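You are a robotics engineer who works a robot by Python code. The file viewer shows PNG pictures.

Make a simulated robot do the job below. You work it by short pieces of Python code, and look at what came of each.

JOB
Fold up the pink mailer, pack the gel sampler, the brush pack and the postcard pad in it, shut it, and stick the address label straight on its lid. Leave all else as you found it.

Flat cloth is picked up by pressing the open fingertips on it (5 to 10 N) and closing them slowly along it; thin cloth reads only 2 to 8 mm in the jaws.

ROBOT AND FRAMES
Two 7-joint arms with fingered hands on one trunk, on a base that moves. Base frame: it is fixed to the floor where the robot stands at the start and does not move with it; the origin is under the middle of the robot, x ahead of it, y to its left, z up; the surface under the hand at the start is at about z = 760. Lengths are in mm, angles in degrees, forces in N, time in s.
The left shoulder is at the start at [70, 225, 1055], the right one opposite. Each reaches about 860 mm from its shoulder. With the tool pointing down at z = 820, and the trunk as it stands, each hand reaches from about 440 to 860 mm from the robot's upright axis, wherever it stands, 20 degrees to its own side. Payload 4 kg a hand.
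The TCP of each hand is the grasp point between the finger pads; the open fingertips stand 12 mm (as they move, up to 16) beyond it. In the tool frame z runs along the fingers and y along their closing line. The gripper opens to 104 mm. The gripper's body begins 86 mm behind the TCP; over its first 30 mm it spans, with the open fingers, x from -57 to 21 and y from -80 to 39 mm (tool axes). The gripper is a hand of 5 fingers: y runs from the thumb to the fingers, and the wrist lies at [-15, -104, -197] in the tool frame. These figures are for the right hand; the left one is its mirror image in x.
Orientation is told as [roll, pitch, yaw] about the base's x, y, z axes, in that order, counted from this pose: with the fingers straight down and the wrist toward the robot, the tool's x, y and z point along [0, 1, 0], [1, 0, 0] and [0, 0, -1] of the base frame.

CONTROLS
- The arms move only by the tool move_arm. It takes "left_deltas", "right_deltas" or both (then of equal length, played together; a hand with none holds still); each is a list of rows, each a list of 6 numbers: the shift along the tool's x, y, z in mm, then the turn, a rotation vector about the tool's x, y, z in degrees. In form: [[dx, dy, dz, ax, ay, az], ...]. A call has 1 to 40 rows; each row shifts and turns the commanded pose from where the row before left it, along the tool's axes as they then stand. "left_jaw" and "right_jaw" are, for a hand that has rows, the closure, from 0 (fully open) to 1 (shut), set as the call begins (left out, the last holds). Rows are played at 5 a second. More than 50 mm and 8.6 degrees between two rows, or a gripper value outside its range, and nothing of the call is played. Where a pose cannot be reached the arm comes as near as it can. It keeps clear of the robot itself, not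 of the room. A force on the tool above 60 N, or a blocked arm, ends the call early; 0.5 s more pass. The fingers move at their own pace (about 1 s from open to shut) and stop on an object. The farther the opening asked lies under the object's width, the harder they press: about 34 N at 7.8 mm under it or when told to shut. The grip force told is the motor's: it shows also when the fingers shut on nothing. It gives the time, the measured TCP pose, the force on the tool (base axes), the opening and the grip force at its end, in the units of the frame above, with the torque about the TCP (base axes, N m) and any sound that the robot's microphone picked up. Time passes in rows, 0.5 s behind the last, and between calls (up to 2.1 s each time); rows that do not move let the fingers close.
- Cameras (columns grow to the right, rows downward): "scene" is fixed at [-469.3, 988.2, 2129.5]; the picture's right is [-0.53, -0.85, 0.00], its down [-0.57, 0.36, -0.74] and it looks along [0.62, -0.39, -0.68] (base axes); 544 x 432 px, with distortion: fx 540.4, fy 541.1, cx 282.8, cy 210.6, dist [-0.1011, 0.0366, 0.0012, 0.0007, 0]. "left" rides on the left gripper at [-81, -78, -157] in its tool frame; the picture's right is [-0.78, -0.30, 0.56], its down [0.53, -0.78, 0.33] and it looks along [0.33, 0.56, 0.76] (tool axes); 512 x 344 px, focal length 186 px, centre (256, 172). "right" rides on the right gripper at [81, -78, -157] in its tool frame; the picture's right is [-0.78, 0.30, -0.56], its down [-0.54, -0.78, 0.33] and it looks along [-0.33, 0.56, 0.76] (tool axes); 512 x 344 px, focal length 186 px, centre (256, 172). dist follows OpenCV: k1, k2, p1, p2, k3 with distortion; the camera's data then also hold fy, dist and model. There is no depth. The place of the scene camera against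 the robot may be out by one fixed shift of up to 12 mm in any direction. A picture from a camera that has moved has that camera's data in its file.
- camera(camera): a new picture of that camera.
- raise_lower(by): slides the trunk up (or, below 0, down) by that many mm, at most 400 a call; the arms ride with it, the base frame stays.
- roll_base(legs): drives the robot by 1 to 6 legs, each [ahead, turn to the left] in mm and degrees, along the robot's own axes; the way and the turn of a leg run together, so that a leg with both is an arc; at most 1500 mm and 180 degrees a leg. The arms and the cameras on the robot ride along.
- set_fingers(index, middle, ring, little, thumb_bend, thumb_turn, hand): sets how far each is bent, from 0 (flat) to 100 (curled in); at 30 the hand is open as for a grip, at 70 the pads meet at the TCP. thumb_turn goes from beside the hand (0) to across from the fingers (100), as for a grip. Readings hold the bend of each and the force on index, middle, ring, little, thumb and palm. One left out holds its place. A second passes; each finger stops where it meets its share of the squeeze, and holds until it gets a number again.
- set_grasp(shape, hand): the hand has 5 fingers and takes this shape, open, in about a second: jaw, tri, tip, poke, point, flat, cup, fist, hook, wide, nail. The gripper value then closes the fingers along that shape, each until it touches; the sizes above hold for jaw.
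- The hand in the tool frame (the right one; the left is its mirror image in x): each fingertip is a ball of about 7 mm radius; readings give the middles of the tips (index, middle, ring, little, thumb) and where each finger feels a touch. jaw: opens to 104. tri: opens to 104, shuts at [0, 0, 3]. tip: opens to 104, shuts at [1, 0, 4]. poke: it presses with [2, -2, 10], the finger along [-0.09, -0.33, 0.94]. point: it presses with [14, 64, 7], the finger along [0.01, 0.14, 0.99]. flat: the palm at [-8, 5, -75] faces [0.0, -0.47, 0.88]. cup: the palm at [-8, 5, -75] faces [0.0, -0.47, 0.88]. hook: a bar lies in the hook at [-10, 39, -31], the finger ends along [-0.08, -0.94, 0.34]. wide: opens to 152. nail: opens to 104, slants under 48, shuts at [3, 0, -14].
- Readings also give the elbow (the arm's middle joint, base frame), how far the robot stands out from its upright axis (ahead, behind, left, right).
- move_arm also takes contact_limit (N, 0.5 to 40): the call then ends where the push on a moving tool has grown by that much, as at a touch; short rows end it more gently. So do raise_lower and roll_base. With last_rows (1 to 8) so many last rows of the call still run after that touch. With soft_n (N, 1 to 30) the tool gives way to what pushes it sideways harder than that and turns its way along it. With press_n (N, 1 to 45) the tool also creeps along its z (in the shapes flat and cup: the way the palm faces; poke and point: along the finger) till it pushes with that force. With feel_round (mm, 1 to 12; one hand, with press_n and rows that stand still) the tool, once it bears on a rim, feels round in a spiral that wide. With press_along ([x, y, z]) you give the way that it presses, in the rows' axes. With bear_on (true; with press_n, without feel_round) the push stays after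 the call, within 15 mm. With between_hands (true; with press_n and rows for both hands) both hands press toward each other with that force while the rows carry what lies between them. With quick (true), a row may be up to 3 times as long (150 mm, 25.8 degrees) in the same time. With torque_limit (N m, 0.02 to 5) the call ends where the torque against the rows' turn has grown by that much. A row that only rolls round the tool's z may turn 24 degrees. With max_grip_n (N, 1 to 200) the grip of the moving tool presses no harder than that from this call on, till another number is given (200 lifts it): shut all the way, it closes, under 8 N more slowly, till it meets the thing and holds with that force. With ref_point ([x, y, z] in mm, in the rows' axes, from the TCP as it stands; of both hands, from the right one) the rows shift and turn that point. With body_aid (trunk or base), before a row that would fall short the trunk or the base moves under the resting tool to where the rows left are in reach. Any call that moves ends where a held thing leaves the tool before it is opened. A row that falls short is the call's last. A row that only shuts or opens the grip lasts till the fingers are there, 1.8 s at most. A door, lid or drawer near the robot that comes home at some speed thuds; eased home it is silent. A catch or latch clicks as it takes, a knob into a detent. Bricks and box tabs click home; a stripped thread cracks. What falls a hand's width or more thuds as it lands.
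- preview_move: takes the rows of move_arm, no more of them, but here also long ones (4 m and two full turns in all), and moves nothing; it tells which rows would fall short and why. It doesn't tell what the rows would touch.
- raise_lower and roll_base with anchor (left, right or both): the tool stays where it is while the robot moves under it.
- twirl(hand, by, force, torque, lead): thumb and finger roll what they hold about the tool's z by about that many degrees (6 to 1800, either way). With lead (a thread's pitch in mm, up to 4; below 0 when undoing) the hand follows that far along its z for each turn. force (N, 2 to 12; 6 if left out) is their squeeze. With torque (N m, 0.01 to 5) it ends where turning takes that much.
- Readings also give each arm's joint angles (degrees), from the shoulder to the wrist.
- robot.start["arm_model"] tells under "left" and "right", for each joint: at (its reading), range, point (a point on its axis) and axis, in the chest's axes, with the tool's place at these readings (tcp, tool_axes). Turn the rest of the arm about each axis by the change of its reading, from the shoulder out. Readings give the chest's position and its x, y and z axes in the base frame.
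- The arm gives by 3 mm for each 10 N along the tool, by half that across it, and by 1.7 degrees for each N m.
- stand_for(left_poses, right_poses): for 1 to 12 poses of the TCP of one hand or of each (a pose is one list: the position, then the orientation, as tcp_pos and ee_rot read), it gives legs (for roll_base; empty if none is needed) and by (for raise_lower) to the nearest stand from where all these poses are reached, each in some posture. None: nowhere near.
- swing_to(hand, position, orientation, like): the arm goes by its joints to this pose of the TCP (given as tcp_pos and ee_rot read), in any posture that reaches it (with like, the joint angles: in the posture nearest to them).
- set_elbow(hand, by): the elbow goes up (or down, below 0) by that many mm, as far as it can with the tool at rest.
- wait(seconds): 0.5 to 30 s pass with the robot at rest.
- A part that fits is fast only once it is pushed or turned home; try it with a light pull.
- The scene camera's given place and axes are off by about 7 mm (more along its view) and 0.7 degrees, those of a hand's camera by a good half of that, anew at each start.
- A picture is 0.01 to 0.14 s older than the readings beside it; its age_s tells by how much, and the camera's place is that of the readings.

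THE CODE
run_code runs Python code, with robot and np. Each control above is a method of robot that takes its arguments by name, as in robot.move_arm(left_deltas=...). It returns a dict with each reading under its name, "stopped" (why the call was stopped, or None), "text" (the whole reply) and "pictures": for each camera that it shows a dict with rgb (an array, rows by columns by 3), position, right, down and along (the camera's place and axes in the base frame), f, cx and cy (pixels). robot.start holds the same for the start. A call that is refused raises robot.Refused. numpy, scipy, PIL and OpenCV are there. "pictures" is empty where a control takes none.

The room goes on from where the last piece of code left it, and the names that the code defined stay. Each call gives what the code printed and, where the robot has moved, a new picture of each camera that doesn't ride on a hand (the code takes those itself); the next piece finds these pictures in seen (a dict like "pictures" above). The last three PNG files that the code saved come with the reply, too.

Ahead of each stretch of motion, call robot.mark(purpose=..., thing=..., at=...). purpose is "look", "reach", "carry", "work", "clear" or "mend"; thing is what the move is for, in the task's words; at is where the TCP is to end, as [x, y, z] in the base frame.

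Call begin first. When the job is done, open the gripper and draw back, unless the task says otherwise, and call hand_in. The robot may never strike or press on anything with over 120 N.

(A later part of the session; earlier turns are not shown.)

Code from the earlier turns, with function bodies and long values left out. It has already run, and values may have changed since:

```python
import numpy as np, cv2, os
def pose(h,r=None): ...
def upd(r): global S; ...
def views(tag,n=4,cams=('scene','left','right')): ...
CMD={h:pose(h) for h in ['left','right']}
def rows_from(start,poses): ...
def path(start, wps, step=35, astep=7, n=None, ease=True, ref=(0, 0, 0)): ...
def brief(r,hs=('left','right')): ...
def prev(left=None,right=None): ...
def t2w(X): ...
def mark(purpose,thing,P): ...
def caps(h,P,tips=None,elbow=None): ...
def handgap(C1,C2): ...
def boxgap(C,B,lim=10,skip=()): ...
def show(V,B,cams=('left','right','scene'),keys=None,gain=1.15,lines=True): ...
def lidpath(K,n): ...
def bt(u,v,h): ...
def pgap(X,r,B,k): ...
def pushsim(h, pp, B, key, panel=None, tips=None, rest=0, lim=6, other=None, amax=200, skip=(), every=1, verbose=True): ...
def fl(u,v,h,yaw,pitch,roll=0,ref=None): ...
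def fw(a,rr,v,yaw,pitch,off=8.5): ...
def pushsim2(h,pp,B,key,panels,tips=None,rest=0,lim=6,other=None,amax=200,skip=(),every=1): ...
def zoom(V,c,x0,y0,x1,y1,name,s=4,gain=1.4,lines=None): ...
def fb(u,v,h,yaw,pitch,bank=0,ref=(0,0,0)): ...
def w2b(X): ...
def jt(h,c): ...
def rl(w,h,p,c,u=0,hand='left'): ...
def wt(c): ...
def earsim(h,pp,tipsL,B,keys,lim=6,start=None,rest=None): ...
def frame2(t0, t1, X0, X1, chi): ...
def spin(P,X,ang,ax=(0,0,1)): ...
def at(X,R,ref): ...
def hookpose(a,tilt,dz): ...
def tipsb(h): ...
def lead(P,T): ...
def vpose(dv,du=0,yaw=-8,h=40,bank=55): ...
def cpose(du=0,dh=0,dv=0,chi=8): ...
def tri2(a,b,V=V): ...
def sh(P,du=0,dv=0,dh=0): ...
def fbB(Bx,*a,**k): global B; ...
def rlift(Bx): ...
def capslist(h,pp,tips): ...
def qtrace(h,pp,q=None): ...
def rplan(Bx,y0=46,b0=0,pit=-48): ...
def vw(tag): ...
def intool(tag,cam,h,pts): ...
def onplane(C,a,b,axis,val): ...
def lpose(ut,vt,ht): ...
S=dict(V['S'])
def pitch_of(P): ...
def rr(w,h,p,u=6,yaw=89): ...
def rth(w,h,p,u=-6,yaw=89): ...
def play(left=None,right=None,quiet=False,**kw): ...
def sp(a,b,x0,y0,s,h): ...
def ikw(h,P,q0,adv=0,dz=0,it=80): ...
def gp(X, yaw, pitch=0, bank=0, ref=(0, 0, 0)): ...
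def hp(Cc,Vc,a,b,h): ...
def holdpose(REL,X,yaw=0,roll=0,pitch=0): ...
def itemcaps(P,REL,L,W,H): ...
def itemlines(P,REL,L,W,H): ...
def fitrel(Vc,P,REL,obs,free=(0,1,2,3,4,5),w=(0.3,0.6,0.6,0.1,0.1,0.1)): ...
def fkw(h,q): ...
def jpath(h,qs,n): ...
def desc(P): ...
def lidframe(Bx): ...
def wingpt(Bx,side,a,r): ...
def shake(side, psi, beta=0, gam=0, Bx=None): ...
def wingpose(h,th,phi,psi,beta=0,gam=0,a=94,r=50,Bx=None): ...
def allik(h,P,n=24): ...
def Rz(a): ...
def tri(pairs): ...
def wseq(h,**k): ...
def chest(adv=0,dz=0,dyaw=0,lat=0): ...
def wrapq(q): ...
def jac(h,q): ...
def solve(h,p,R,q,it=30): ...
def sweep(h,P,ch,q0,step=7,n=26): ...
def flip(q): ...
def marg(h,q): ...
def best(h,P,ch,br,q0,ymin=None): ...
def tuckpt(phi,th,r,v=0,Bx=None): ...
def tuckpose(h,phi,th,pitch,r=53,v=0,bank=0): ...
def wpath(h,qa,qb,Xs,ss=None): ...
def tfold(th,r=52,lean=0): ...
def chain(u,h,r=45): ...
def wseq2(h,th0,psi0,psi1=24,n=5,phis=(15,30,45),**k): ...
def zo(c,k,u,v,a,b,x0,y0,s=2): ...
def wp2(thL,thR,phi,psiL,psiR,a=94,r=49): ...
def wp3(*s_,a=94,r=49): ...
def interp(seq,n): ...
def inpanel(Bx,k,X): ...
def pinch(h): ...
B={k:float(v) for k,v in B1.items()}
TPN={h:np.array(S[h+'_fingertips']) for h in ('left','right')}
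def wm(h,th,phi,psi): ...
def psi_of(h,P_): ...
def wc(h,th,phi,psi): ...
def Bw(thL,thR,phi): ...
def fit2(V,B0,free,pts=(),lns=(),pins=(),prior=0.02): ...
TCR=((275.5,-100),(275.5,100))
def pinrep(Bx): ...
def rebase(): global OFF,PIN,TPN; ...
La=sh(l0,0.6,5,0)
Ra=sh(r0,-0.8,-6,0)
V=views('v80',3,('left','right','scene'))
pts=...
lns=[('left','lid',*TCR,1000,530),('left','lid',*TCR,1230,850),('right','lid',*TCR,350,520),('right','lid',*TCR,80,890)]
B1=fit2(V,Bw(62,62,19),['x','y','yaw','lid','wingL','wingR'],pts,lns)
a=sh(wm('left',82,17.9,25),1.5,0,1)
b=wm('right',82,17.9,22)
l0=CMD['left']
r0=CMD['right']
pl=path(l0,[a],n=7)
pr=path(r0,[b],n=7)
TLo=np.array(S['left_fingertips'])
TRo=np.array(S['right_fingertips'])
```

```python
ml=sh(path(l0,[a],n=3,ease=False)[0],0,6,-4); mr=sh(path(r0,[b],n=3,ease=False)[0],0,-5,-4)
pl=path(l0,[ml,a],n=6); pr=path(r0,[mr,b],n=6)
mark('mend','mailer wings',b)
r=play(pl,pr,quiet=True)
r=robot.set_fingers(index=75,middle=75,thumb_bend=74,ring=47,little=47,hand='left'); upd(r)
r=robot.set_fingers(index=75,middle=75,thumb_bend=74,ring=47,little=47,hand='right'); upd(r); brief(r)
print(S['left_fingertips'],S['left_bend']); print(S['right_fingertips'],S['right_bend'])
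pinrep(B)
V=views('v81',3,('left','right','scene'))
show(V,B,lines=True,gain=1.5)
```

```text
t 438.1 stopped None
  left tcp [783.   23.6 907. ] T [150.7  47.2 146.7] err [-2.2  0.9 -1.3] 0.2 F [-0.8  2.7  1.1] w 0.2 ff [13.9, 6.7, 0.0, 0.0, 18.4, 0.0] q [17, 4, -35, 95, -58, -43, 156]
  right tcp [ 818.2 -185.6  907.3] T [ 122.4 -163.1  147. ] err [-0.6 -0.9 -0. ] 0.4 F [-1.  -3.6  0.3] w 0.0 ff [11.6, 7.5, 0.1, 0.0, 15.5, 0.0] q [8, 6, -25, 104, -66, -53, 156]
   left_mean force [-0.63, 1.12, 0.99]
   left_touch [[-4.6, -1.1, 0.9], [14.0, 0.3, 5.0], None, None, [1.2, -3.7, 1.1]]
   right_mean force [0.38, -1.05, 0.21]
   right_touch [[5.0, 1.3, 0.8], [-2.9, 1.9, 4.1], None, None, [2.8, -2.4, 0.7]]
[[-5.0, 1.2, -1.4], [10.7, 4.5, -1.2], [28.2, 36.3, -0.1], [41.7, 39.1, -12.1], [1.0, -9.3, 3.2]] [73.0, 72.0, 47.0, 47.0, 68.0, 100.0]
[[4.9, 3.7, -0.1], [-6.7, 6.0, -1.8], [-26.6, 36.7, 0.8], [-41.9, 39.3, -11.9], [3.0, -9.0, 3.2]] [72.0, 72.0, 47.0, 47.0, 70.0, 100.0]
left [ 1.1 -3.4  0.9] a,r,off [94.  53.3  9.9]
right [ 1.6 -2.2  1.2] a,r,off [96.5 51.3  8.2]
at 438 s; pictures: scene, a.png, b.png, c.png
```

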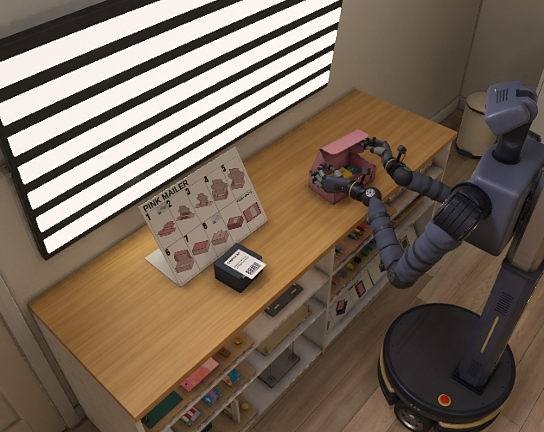

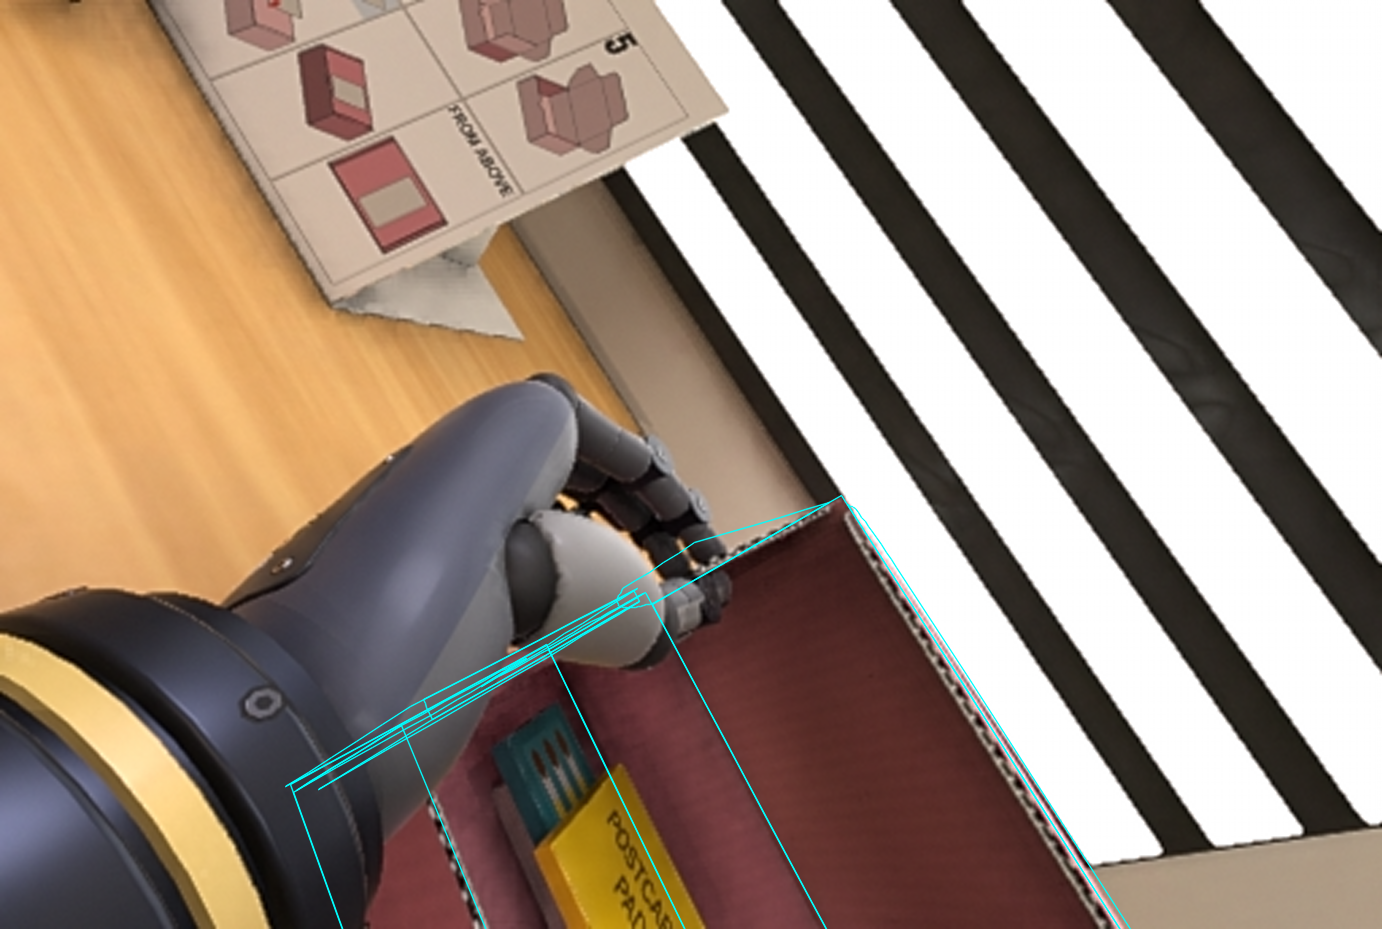

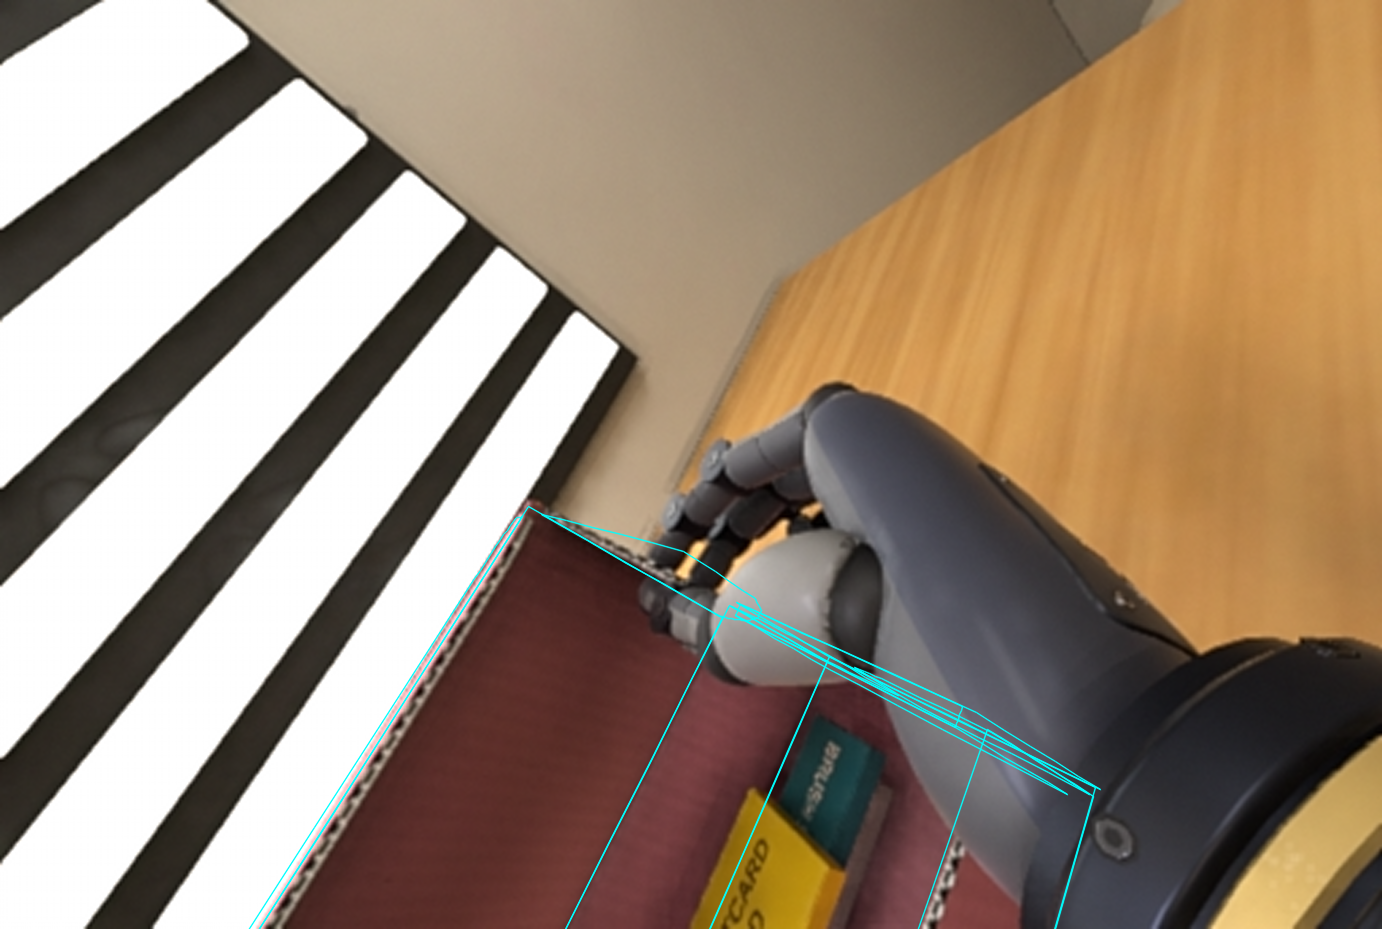

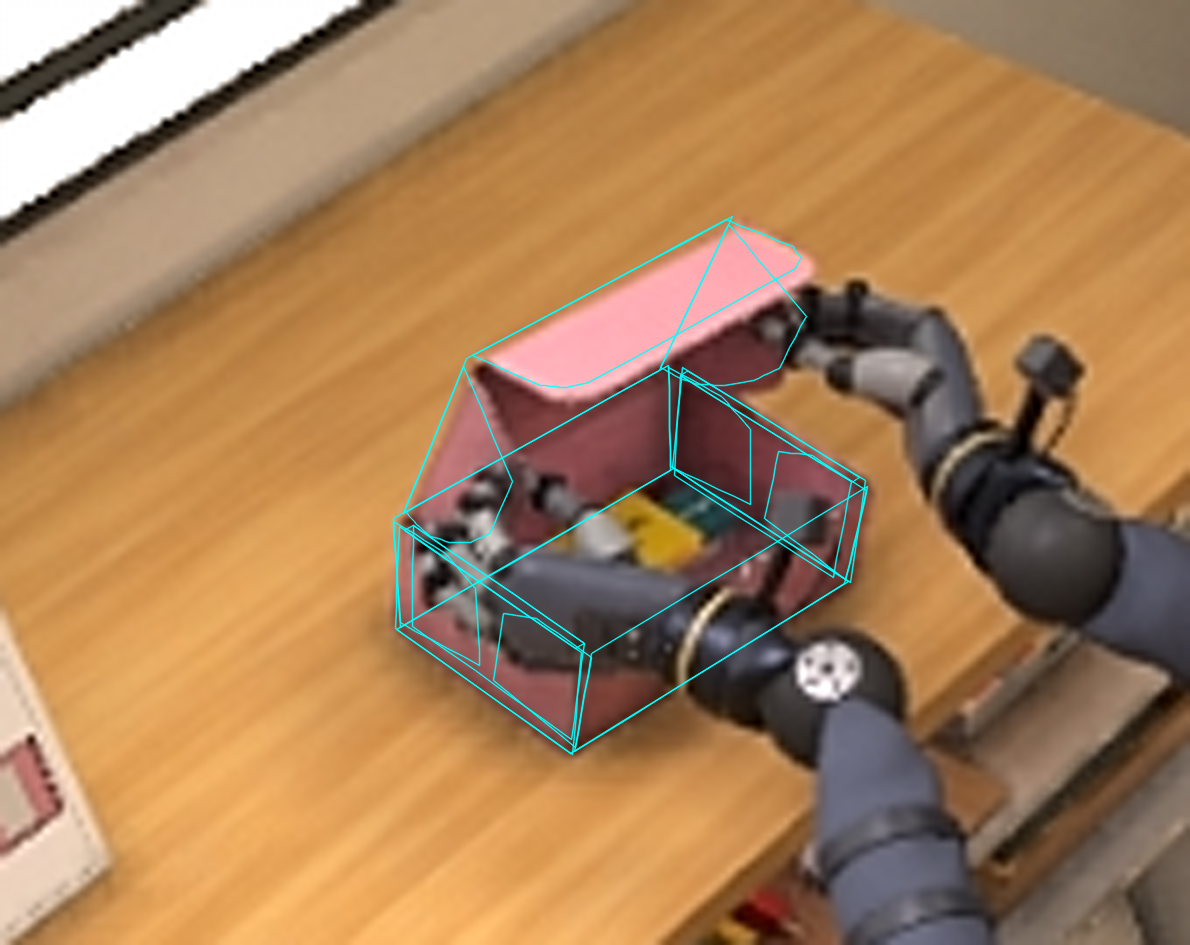

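```python
B.update(lid=28.3,wingL=89.5,wingR=88)
pinrep(B)
AR={h:(inpanel(B,k,pinch(h)[1])[0]-141.4,abs(inpanel(B,k,pinch(h)[1])[1])-102) for h,k in (('left','wingL'),('right','wingR'))}
rebase()
seq=interp([(89.5,88,20.6,25,22),(96,95,22,24,21),(97,96,30,24,21),(96,95,39,24,21),(93,93,47.5,24,21)],12)
pl=[wc('left',s[0],s[2],s[3]) for s in seq]; pr=[wc('right',s[1],s[2],s[4]) for s in seq]
s=seq[-1]; Bx=Bw(s[0],s[1],45); print(boxgap(caps('left',wm('left',s[0],46,s[3]),TPN['left']),Bx,12,skip=('wingL',)),'|',boxgap(caps('right',wm('right',s[1],46,s[4]),TPN['right']),Bx,12,skip=('wingR',)))
mark('mend','mailer lid and wings',pr[-1])
r=play(pl,pr,max_grip_n=24)
print(S['left_fingertips'],S['left_wrist_torque']); print(S['right_fingertips'],S['right_wrist_torque'])
V=views('v82',3,('left','right','scene'))
show(V,Bw(91,91,45),lines=True,gain=1.6)
```

```text
left [ 1.1 -3.4  0.9] a,r,off [96.5 49.7 -0.1]
right [ 1.6 -2.2  1.2] a,r,off [98.8 47.3 -0. ]
{'left': (np.float64(25.0), array([ 2.1, -1.8,  1.3])), 'right': (np.float64(22.0), array([0.7, 1.8, 0. ]))}
spineL/f1:10.9 | 
t 441.1 stopped None
  left tcp [759.6  18.4 864.9] T [126.8  49.1 104.6] err [-1.6  2.5  0.9] 0.7 F [0.1 4.  3.7] w 0.2 ff [14.1, 6.1, 0.0, 0.0, 16.4, 0.1] q [12, 4, -36, 93, -69, -42, 166]
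  right tcp [ 792.6 -186.5  865.8] T [  97.7 -156.4  105.5] err [-0.3 -1.8  2.5] 0.7 F [-2.5 -3.5  2.3] w 0.3 ff [12.4, 7.5, 0.1, 0.1, 16.2, 0.0] q [4, 6, -28, 101, -75, -54, 166]
   left_touch [[-7.1, 0.8, 3.0], [14.0, 3.1, 6.9], None, None, [3.7, -2.7, -1.2]]
   right_touch [[8.0, 0.8, 2.9], [-12.6, 2.7, 7.1], None, None, [-2.5, -3.1, -1.1]]
   left joints allow a turn about the tool's z of [10.0, -110.0]
   right joints allow a turn about the tool's z of [100.0, -260.0]
[[-6.3, 5.2, 0.0], [10.8, 6.4, 0.4], [28.2, 36.3, -0.1], [41.7, 39.1, -12.1], [3.8, -6.1, 1.7]] [-0.01, -0.17, 0.12]
[[6.7, 6.2, 0.2], [-9.5, 7.3, 3.6], [-26.6, 36.7, 0.8], [-41.9, 39.3, -11.9], [-2.0, -6.9, 3.2]] [0.06, -0.16, -0.1]
at 441 s; pictures: scene, a.png, b.png, c.png
```

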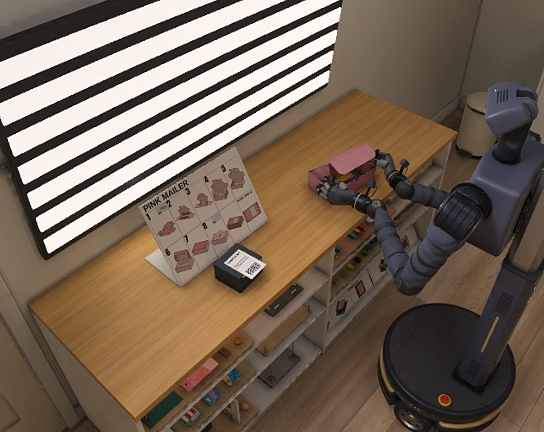

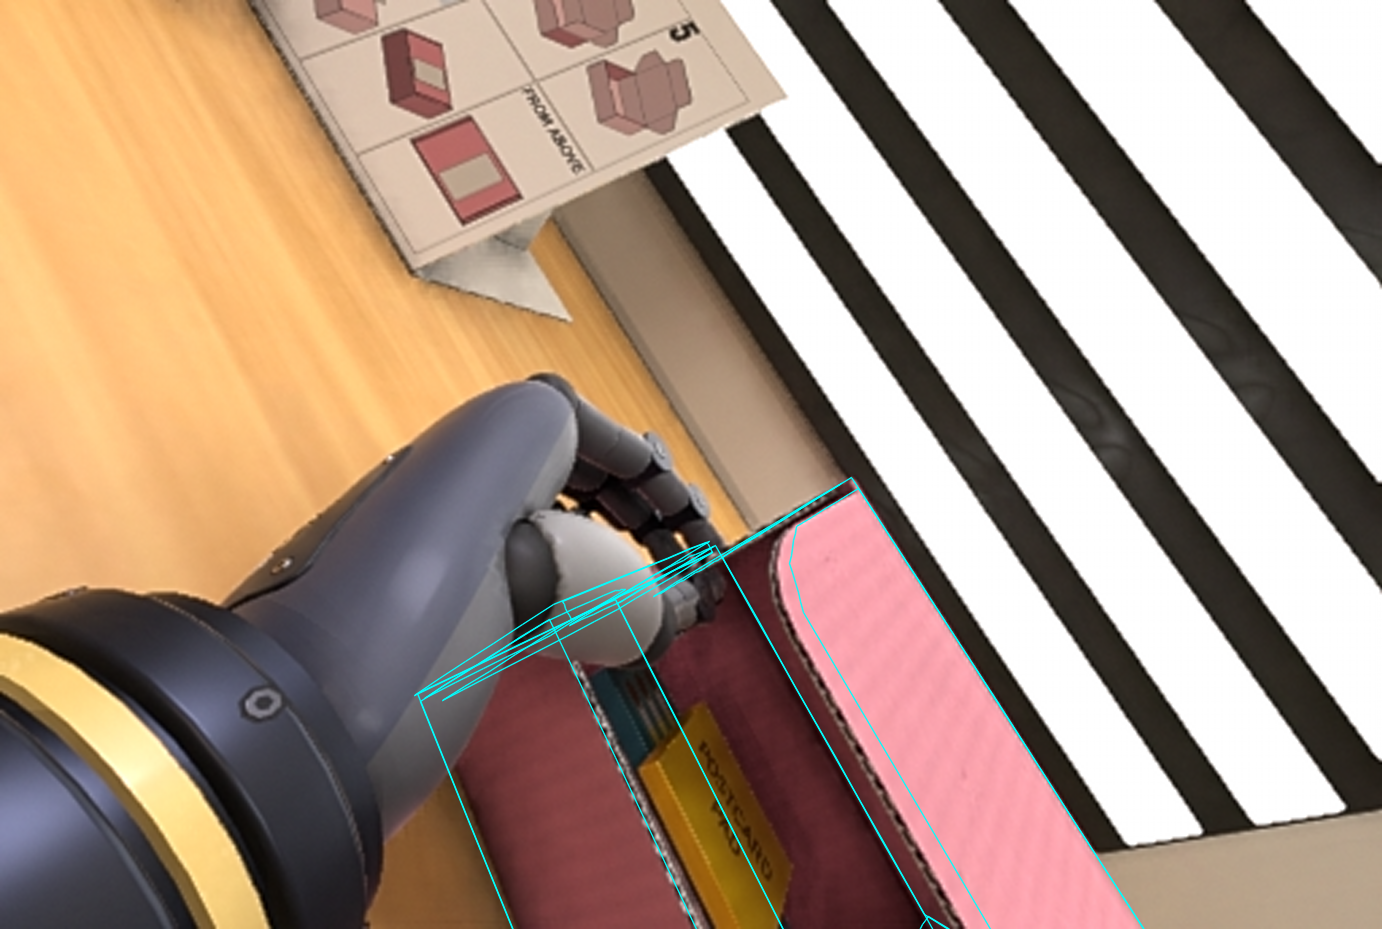

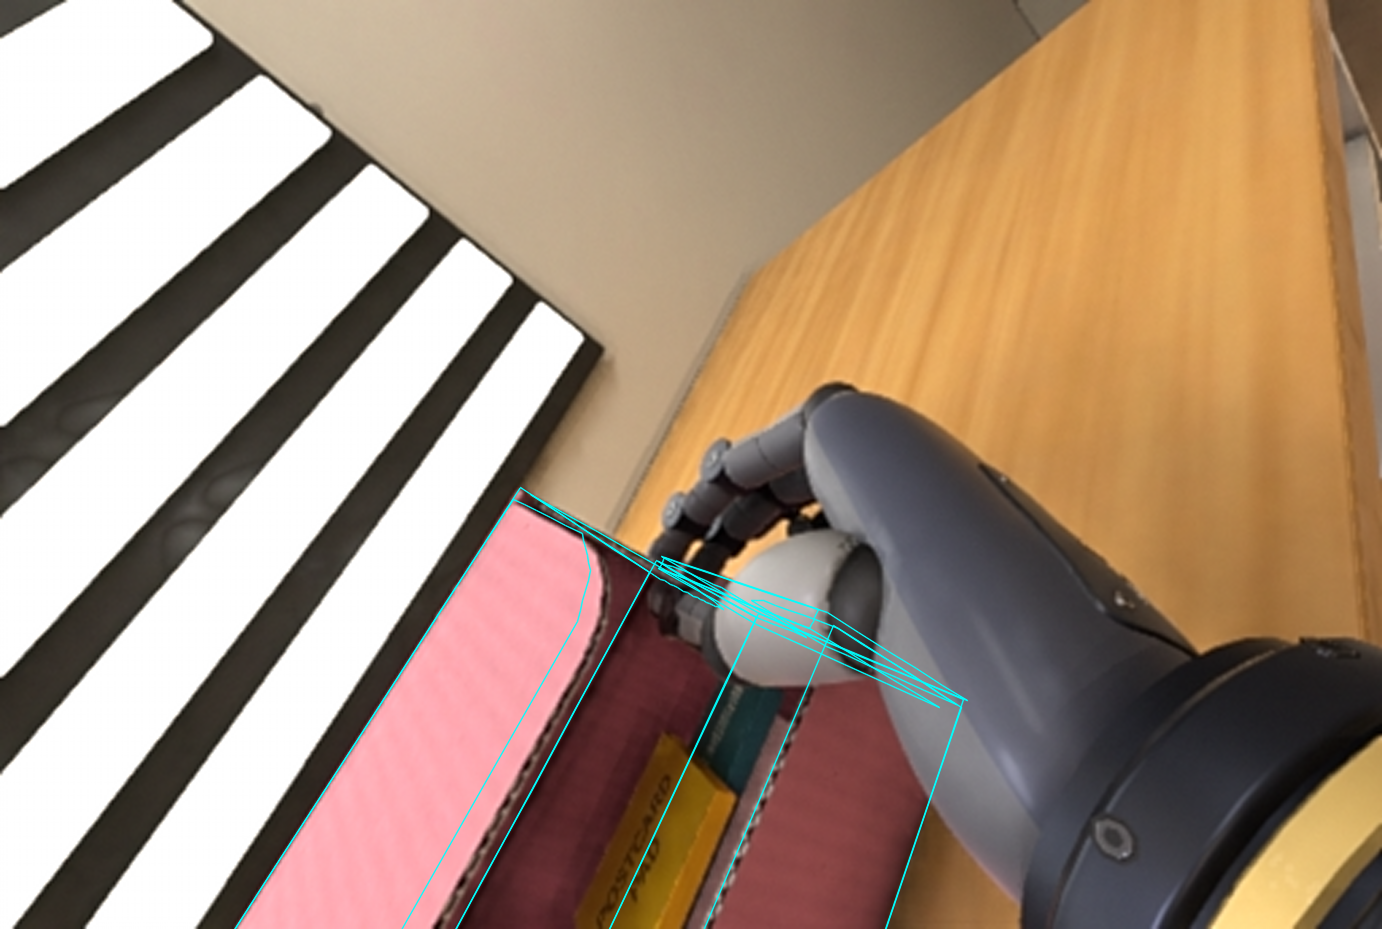

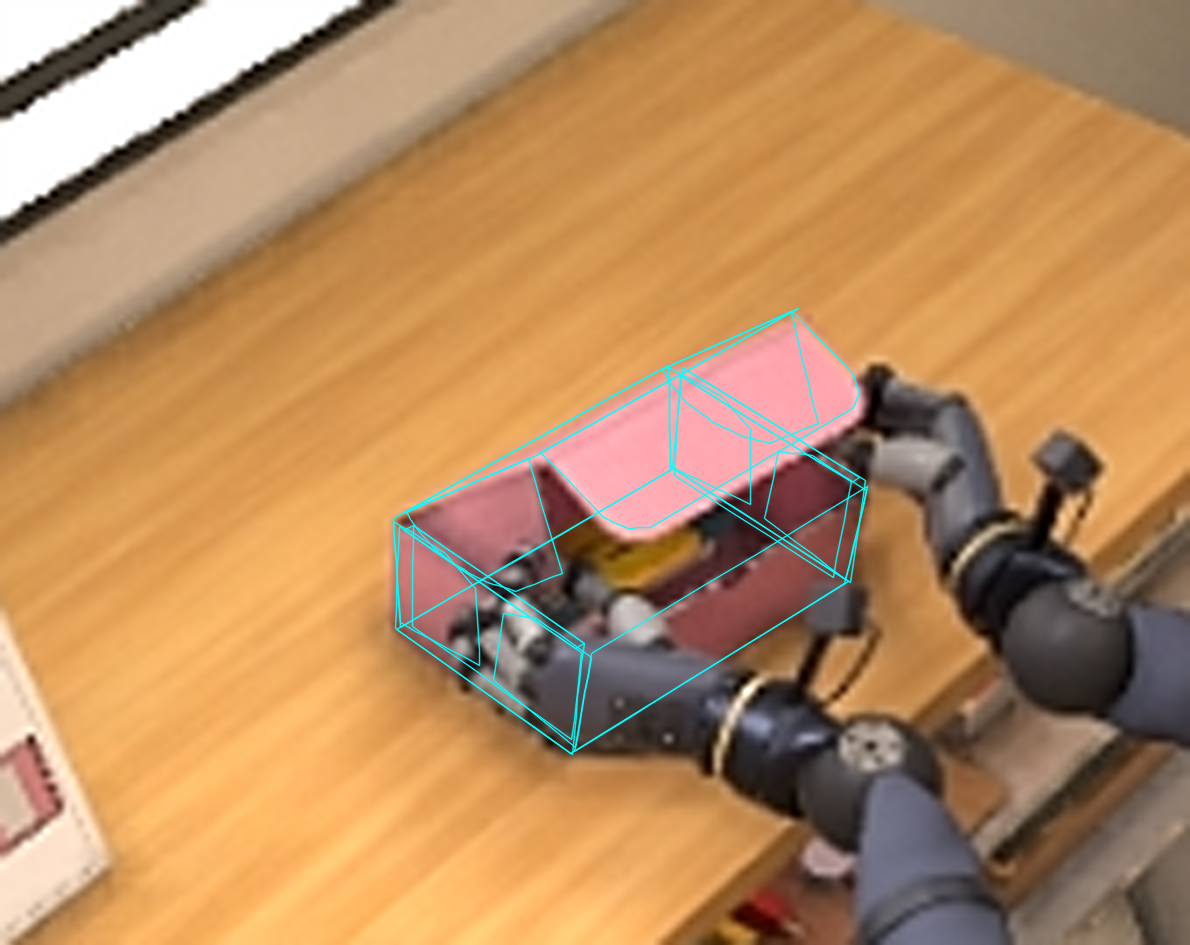

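```python
B.update(lid=52.9,wingL=91,wingR=91,tuck=70)
def hinge(Bx=None):
    Bx=Bx or B; bk=np.radians(Bx['back']); return np.array([69+72.4*np.cos(bk),1+72.4*np.sin(bk)])
TC={'th':np.array([0,-33.5,3.]),'f':np.array([0,32.5,4.])}
def closepose(phi,th,r,gapf=0,gapt=0):
    H=hinge(); f=np.radians(phi); t=np.radians(phi+th)
    Tc=H+134*np.array([-np.sin(f),np.cos(f)])+r*np.array([-np.sin(t),np.cos(t)])+(8.5+gapt)*np.array([np.cos(t),np.sin(t)])
    m=np.array([np.cos(f),np.sin(f)]); d=TC['f']-TC['th']; s=np.hypot(d[1],d[2]); dl=np.degrees(np.arctan2(d[2],d[1]))
    al=phi-np.degrees(np.arccos(np.clip((8+gapf-(Tc-H)@m)/s,-1,1)))+dl
    return fb(Tc[0],0,Tc[1],0,-al,0,ref=TC['th']),al
def Bc(phi,th):
    Bx=dict(B); Bx.update(lid=phi+90-B['back'],tuck=th,wingL=89,wingR=89); return Bx
TR52=np.array([[6,32,3.5],[-11,32.5,4.3],[-28,33,0],[-43,32,-14],[-2,-33.5,3]])
Pc,al=closepose(45,70,45); print(desc(Pc),al,boxgap(caps('right',Pc,TR52),Bc(45,70),15))
r0=CMD['right']; Pup=sh(Pc,0,0,14)
oris=path(r0,[Pup],n=20,ease=False)
wps=[(r0[0]-r0[1][:,2]*50,r0[1]),(bt(-112,-160,145),oris[3][1]),(bt(-95,-125,205),oris[10][1]),(bt(-45,-40,205),oris[17][1]),Pup]
pr=[r0]*3+path(r0,wps,n=22)
rw=np.array(rows_from(r0,pr)); print(np.linalg.norm(rw[:,:3],axis=1).max(),np.linalg.norm(rw[:,3:],axis=1).max())
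CL_=caps('left',pose('left'),np.array(S['left_fingertips']))
for P_ in pr[2:]:
    Cb=caps('right',P_,TR52); print(np.round(w2b(P_[0])),boxgap(Cb,B,13),round(handgap(CL_,Cb)[0]))
cl=[closepose(*s)[0] for s in ((45,70,45),(50,82,45),(55,91,45),(63,97,42),(68,95,32))]
r=prev(None,pr+cl)
```

```text
([111, -54, 160], 'z', [0.03, -0.0, -1.0], 'yawY -8') 1.739646297104584 lid/f1:-1.4 lid/f0:-1.2 lid/f2:1.9 lid/f3:10.8 tuck/thumb:-0.8 tuck/f3:13.9
170.627904385582 24.160174527492696
[ -26. -101.  103.] sideR/f2:10 spineR/f2:11 76
[ -71. -119.  103.]  99
[-152. -106.   86.]  113
[-263.  -87.   22.]  111
[-377.  -68.  -76.]  201
[-489.  -49. -194.]  339
[-594.  -31. -319.]  485
[-683.  -14. -438.]  625
[-753.   -1. -535.]  740
[-795.    8. -599.]  813
[-805.   12. -612.]  827
[-787.   31. -563.]  759
[-753.   72. -555.]  708
[-701.  105. -555.]  653
[-648.   98. -541.]  602
[-588.   90. -503.]  530
[-519.   79. -444.]  437
[-443.   68. -363.]  325
[-358.   54. -263.]  196
[-264.   39. -145.]  57
[-162.   22.   -9.]  1
[-74.   8. 111.] lid/f2p:12.3 lid/f1p:12.5 tuck/f2p:-10 tuck/f0p:-9.5 tuck/f1p:-8.1 tuck/f3p:-7.4 tuck/f3:-7.4 tuck/f2:1.2 tuck/f0:3 tuck/f1:4.6 51
[-27.  -0. 174.] lid/f1:8.9 lid/f0:9.1 lid/f2:12.2 tuck/thumb:12.2 105
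preview 30 rows: right hand would fall short: row 6, 7, 8, 9, 10, 11, 12, 13, 14, 15, 16, 17, 18, 19, 20 (row 6: joint 7 at its end (1 is at the shoulder); short by 102.0 mm and 2.0 degrees; another posture of the arm reaches the last pose; with body_aid the robot looks for a place from which the rows are in reach)
right fingertips at the last pose, as now bent (base frame): [[774.0, -78.0, 869.0], [779.0, -95.0, 867.0], [810.0, -106.0, 878.0], [811.0, -121.0, 891.0], [765.0, -88.0, 863.0]]
at 441 s; pictures: scene
```

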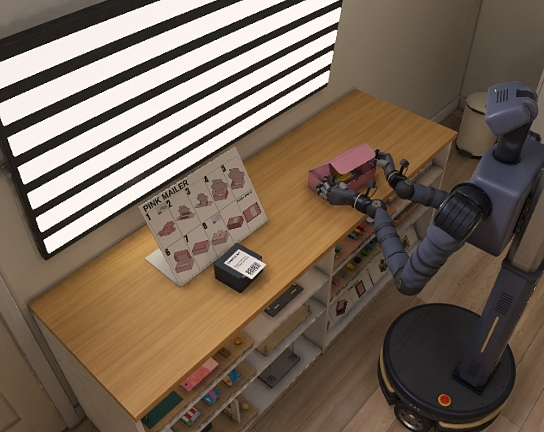

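```python
def bw(u,v,h): return t2w(bt(u,v,h))
print(w2b(bw(-112,-160,145)))
wps=[(r0[0]-r0[1][:,2]*50,r0[1]),(bw(-108,-155,145),oris[3][1]),(bw(-95,-125,205),oris[10][1]),(bw(-45,-40,205),oris[17][1]),Pup]
pr=[r0]*3+path(r0,wps,n=22)
rw=np.array(rows_from(r0,pr)); print(np.linalg.norm(rw[:,:3],axis=1).max(),np.linalg.norm(rw[:,3:],axis=1).max())
for P_ in pr[2:]:
    Cb=caps('right',P_,TR52); print(np.round(w2b(P_[0])),boxgap(Cb,B,13),round(handgap(CL_,Cb)[0]))
r=prev(None,pr+cl)
```

```text
[-112. -160.  145.]
25.43861148969262 5.77755615217166
[ -26. -101.  103.] sideR/f2:10 spineR/f2:11 76
[ -39. -105.  103.]  80
[ -62. -113.  103.]  92
[ -79. -124.  104.]  112
[ -93. -137.  114.]  139
[-103. -148.  128.]  164
[-108. -155.  142.]  184
[-108. -154.  153.]  194
[-107. -152.  165.]  196
[-105. -148.  177.]  197
[-103. -143.  188.]  198
[-100. -137.  198.]  198
[ -97. -130.  203.]  195
[ -94. -124.  205.]  191
[ -90. -115.  205.]  187
[ -83. -104.  205.]  182
[-75. -92. 205.]  176
[-66. -78. 205.]  170
[-57. -62. 205.]  162
[-48. -46. 205.]  150
[-39. -27. 199.]  135
[-31.  -9. 183.] lid/f1:12.3 115
[-27.  -0. 174.] lid/f1:8.9 lid/f0:9.1 lid/f2:12.2 tuck/thumb:12.2 105
preview 30 rows: every row is in reach
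right fingertips at the last pose, as now bent (base frame): [[773.0, -78.0, 869.0], [779.0, -96.0, 867.0], [809.0, -107.0, 879.0], [811.0, -122.0, 891.0], [764.0, -89.0, 863.0]]
at 441 s; pictures: scene
```

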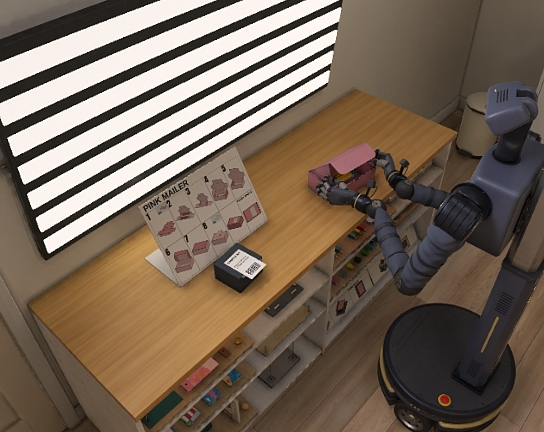

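```python
l0=CMD['left']; La=sh(l0,0.4,3,-1)
mark('clear','mailer right wing',pr[7])
r=play(path(l0,[La],n=3)+[La]*5,pr[:8],right_jaw=0.66)
print(S['right_fingertips'])
V=views('v83',3,('left','right','scene'))
show(V,Bc(45,70),lines=True,gain=1.6)
```

```text
t 443.2 stopped None
  left tcp [758.6  20.7 864.5] T [126.5  51.6 104.2] err [-2.7  2.1  1.5] 0.5 F [-0.4  1.1  3.4] w 0.2 ff [11.2, 6.0, 0.0, 0.0, 16.8, 0.0] q [12, 4, -36, 93, -69, -42, 166]
  right tcp [ 725.5 -244.3  889.4] T [  16.5 -191.8  129.1] err [ 0.9 -0.7  0.9] 0.2 F [ 0.2  0.4 -0.2] w 52.8 ff [0.0, 0.0, 0.0, 0.0, 0.0, 0.1] q [-10, 20, -25, 126, -57, -55, 143]
   left_touch [[-6.2, 0.2, 2.0], [13.6, 3.6, 7.1], None, None, [2.7, -2.6, 0.8]]
   left joints allow a turn about the tool's z of [10.0, -120.0]
   right joints allow a turn about the tool's z of [100.0, -310.0]
[[6.5, 32.7, 4.1], [-11.1, 33.2, 5.0], [-26.6, 36.7, 0.8], [-41.5, 38.5, -12.1], [0.1, -34.3, 3.1]]
at 443 s; pictures: scene, a.png, b.png, c.png
```

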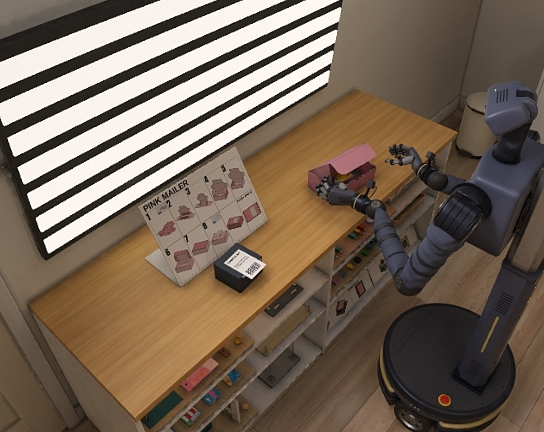

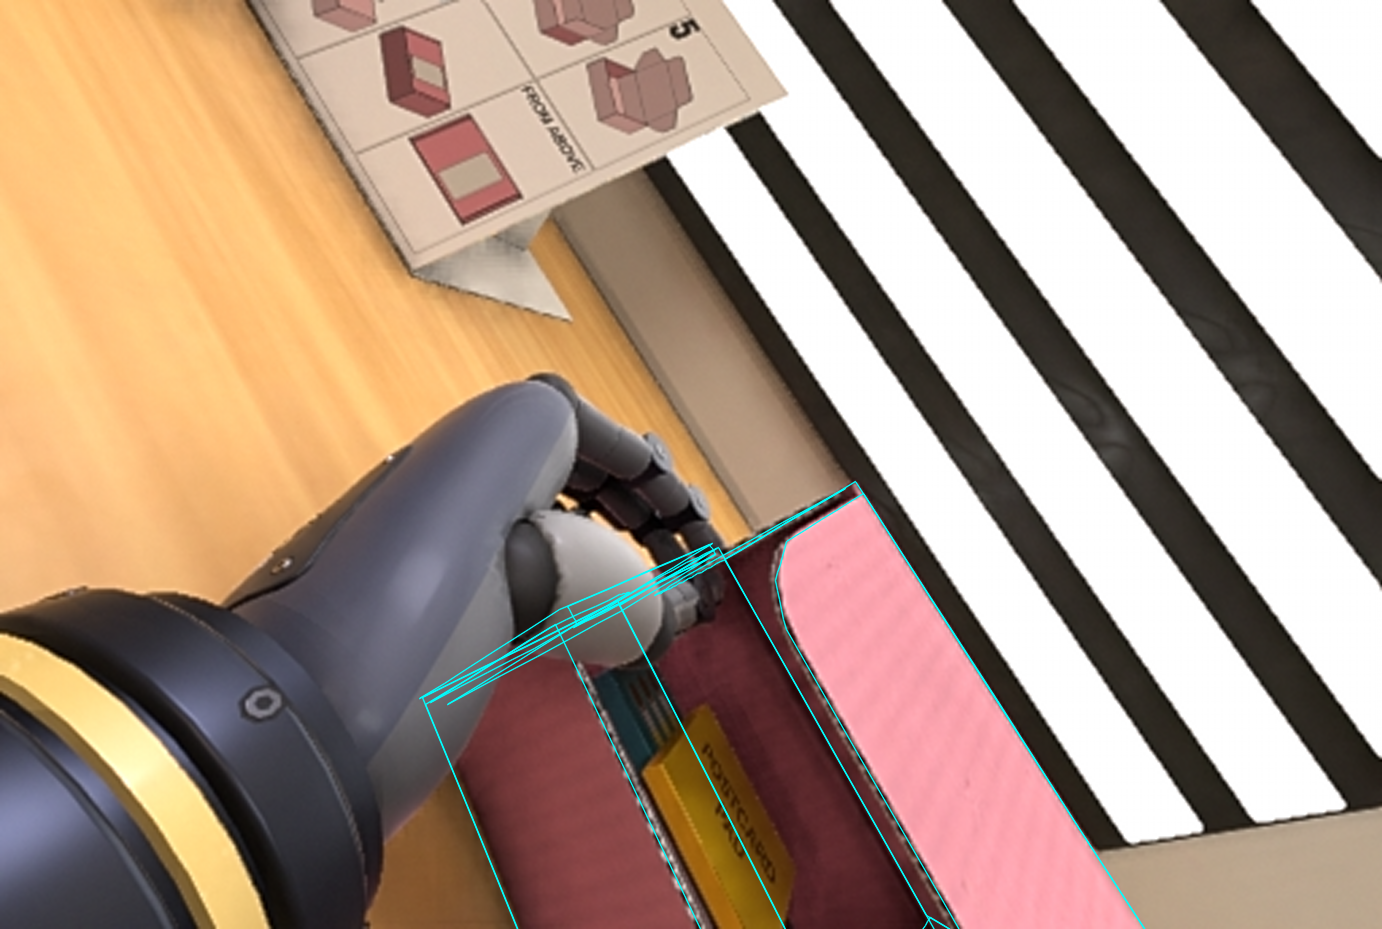

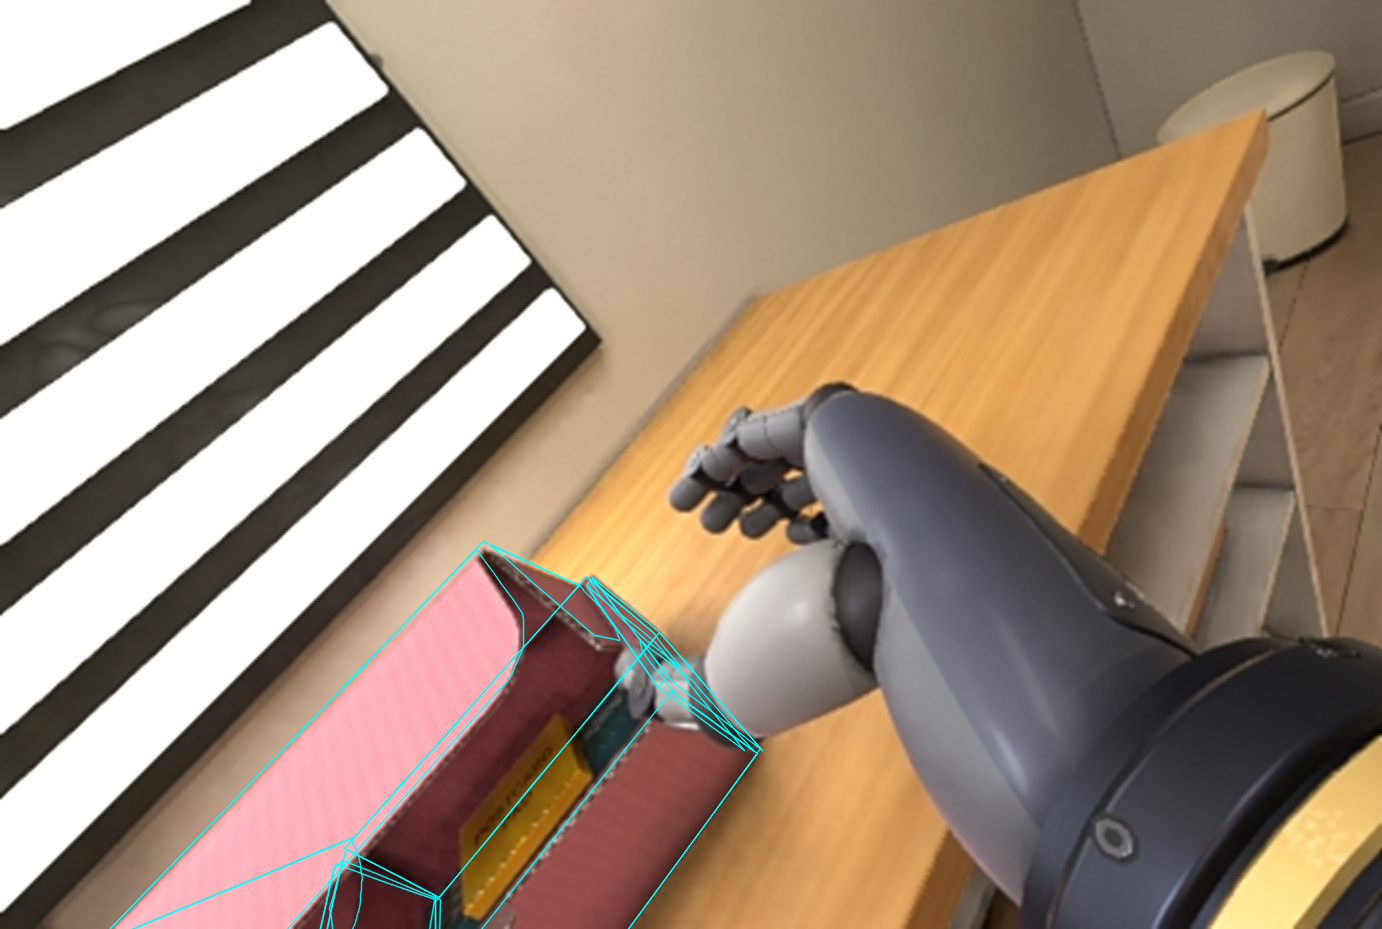

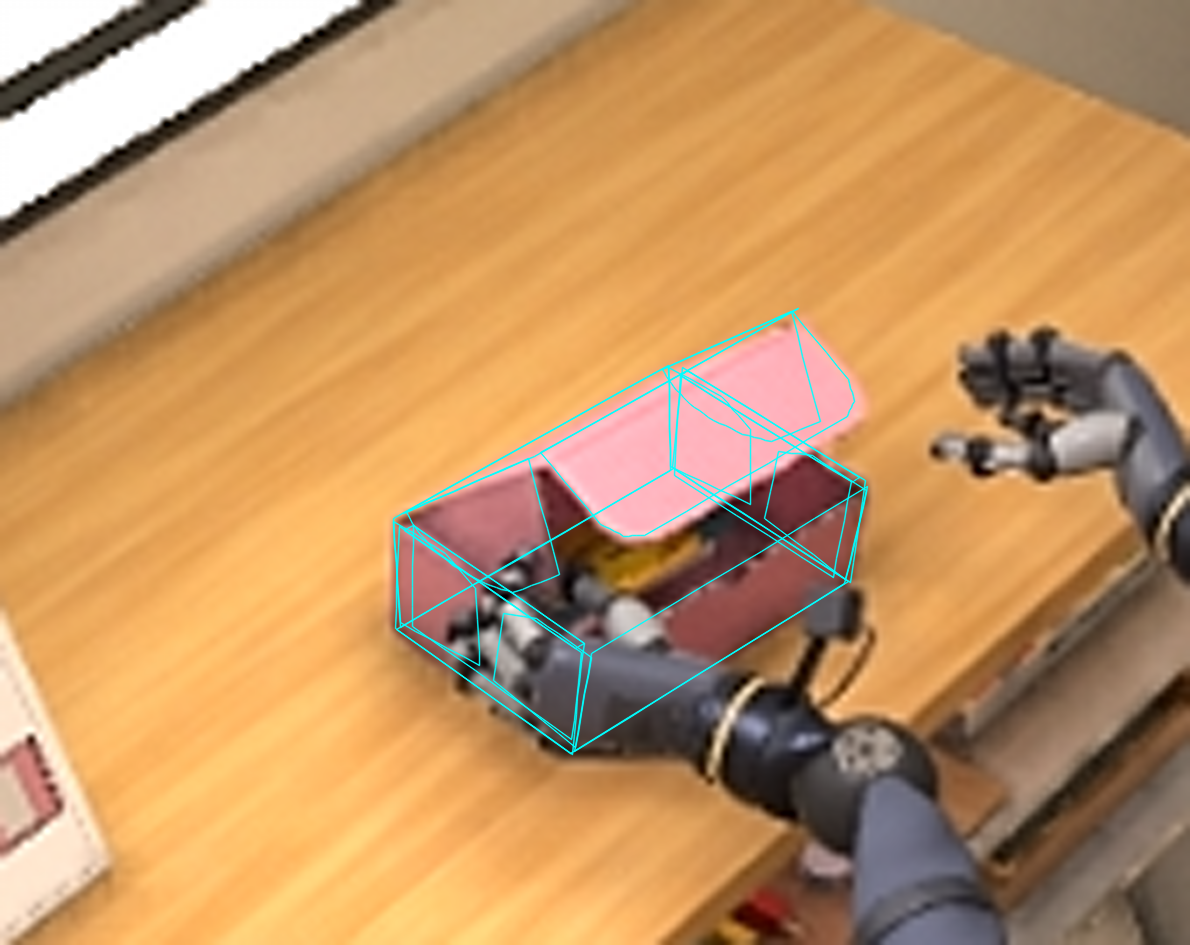

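```python
mark('reach','mailer lid',pr[-1])
r=play(None,pr[8:])
print(S['right_fingertips'])
V=views('v84',3,('left','right','scene'))
show(V,Bc(46,70),lines=True,gain=1.3)
```

```text
t 447.0 stopped None
  left tcp [758.7  20.7 864.2] T [126.6  51.6 103.9] err [-2.6  2.1  1.2] 0.6 F [-0.4  0.4  2.8] w 0.2 ff [11.0, 6.1, 0.0, 0.0, 16.7, 0.1] q [12, 4, -36, 93, -69, -42, 166]
  right tcp [774.3 -84.9 934.2] T [110.3 -53.9 173.9] err [-0.4  0.4 -0.3] 0.5 F [ 1.1 -0.  -0.8] w 52.2 ff [0.1, 0.0, 0.0, 0.0, 0.0, 0.0] q [59, 14, -49, 96, 21, -103, 55]
   left_touch [[-5.8, 0.2, 0.9], [14.5, 2.4, 7.1], None, None, [3.1, -2.8, 0.0]]
   right joints allow a turn about the tool's z of [110.0, -150.0]
[[6.5, 32.7, 4.1], [-11.1, 33.2, 5.0], [-26.7, 34.4, -0.5], [-41.4, 35.0, -12.8], [0.1, -34.3, 3.1]]
at 447 s; pictures: scene, a.png, b.png, c.png
```

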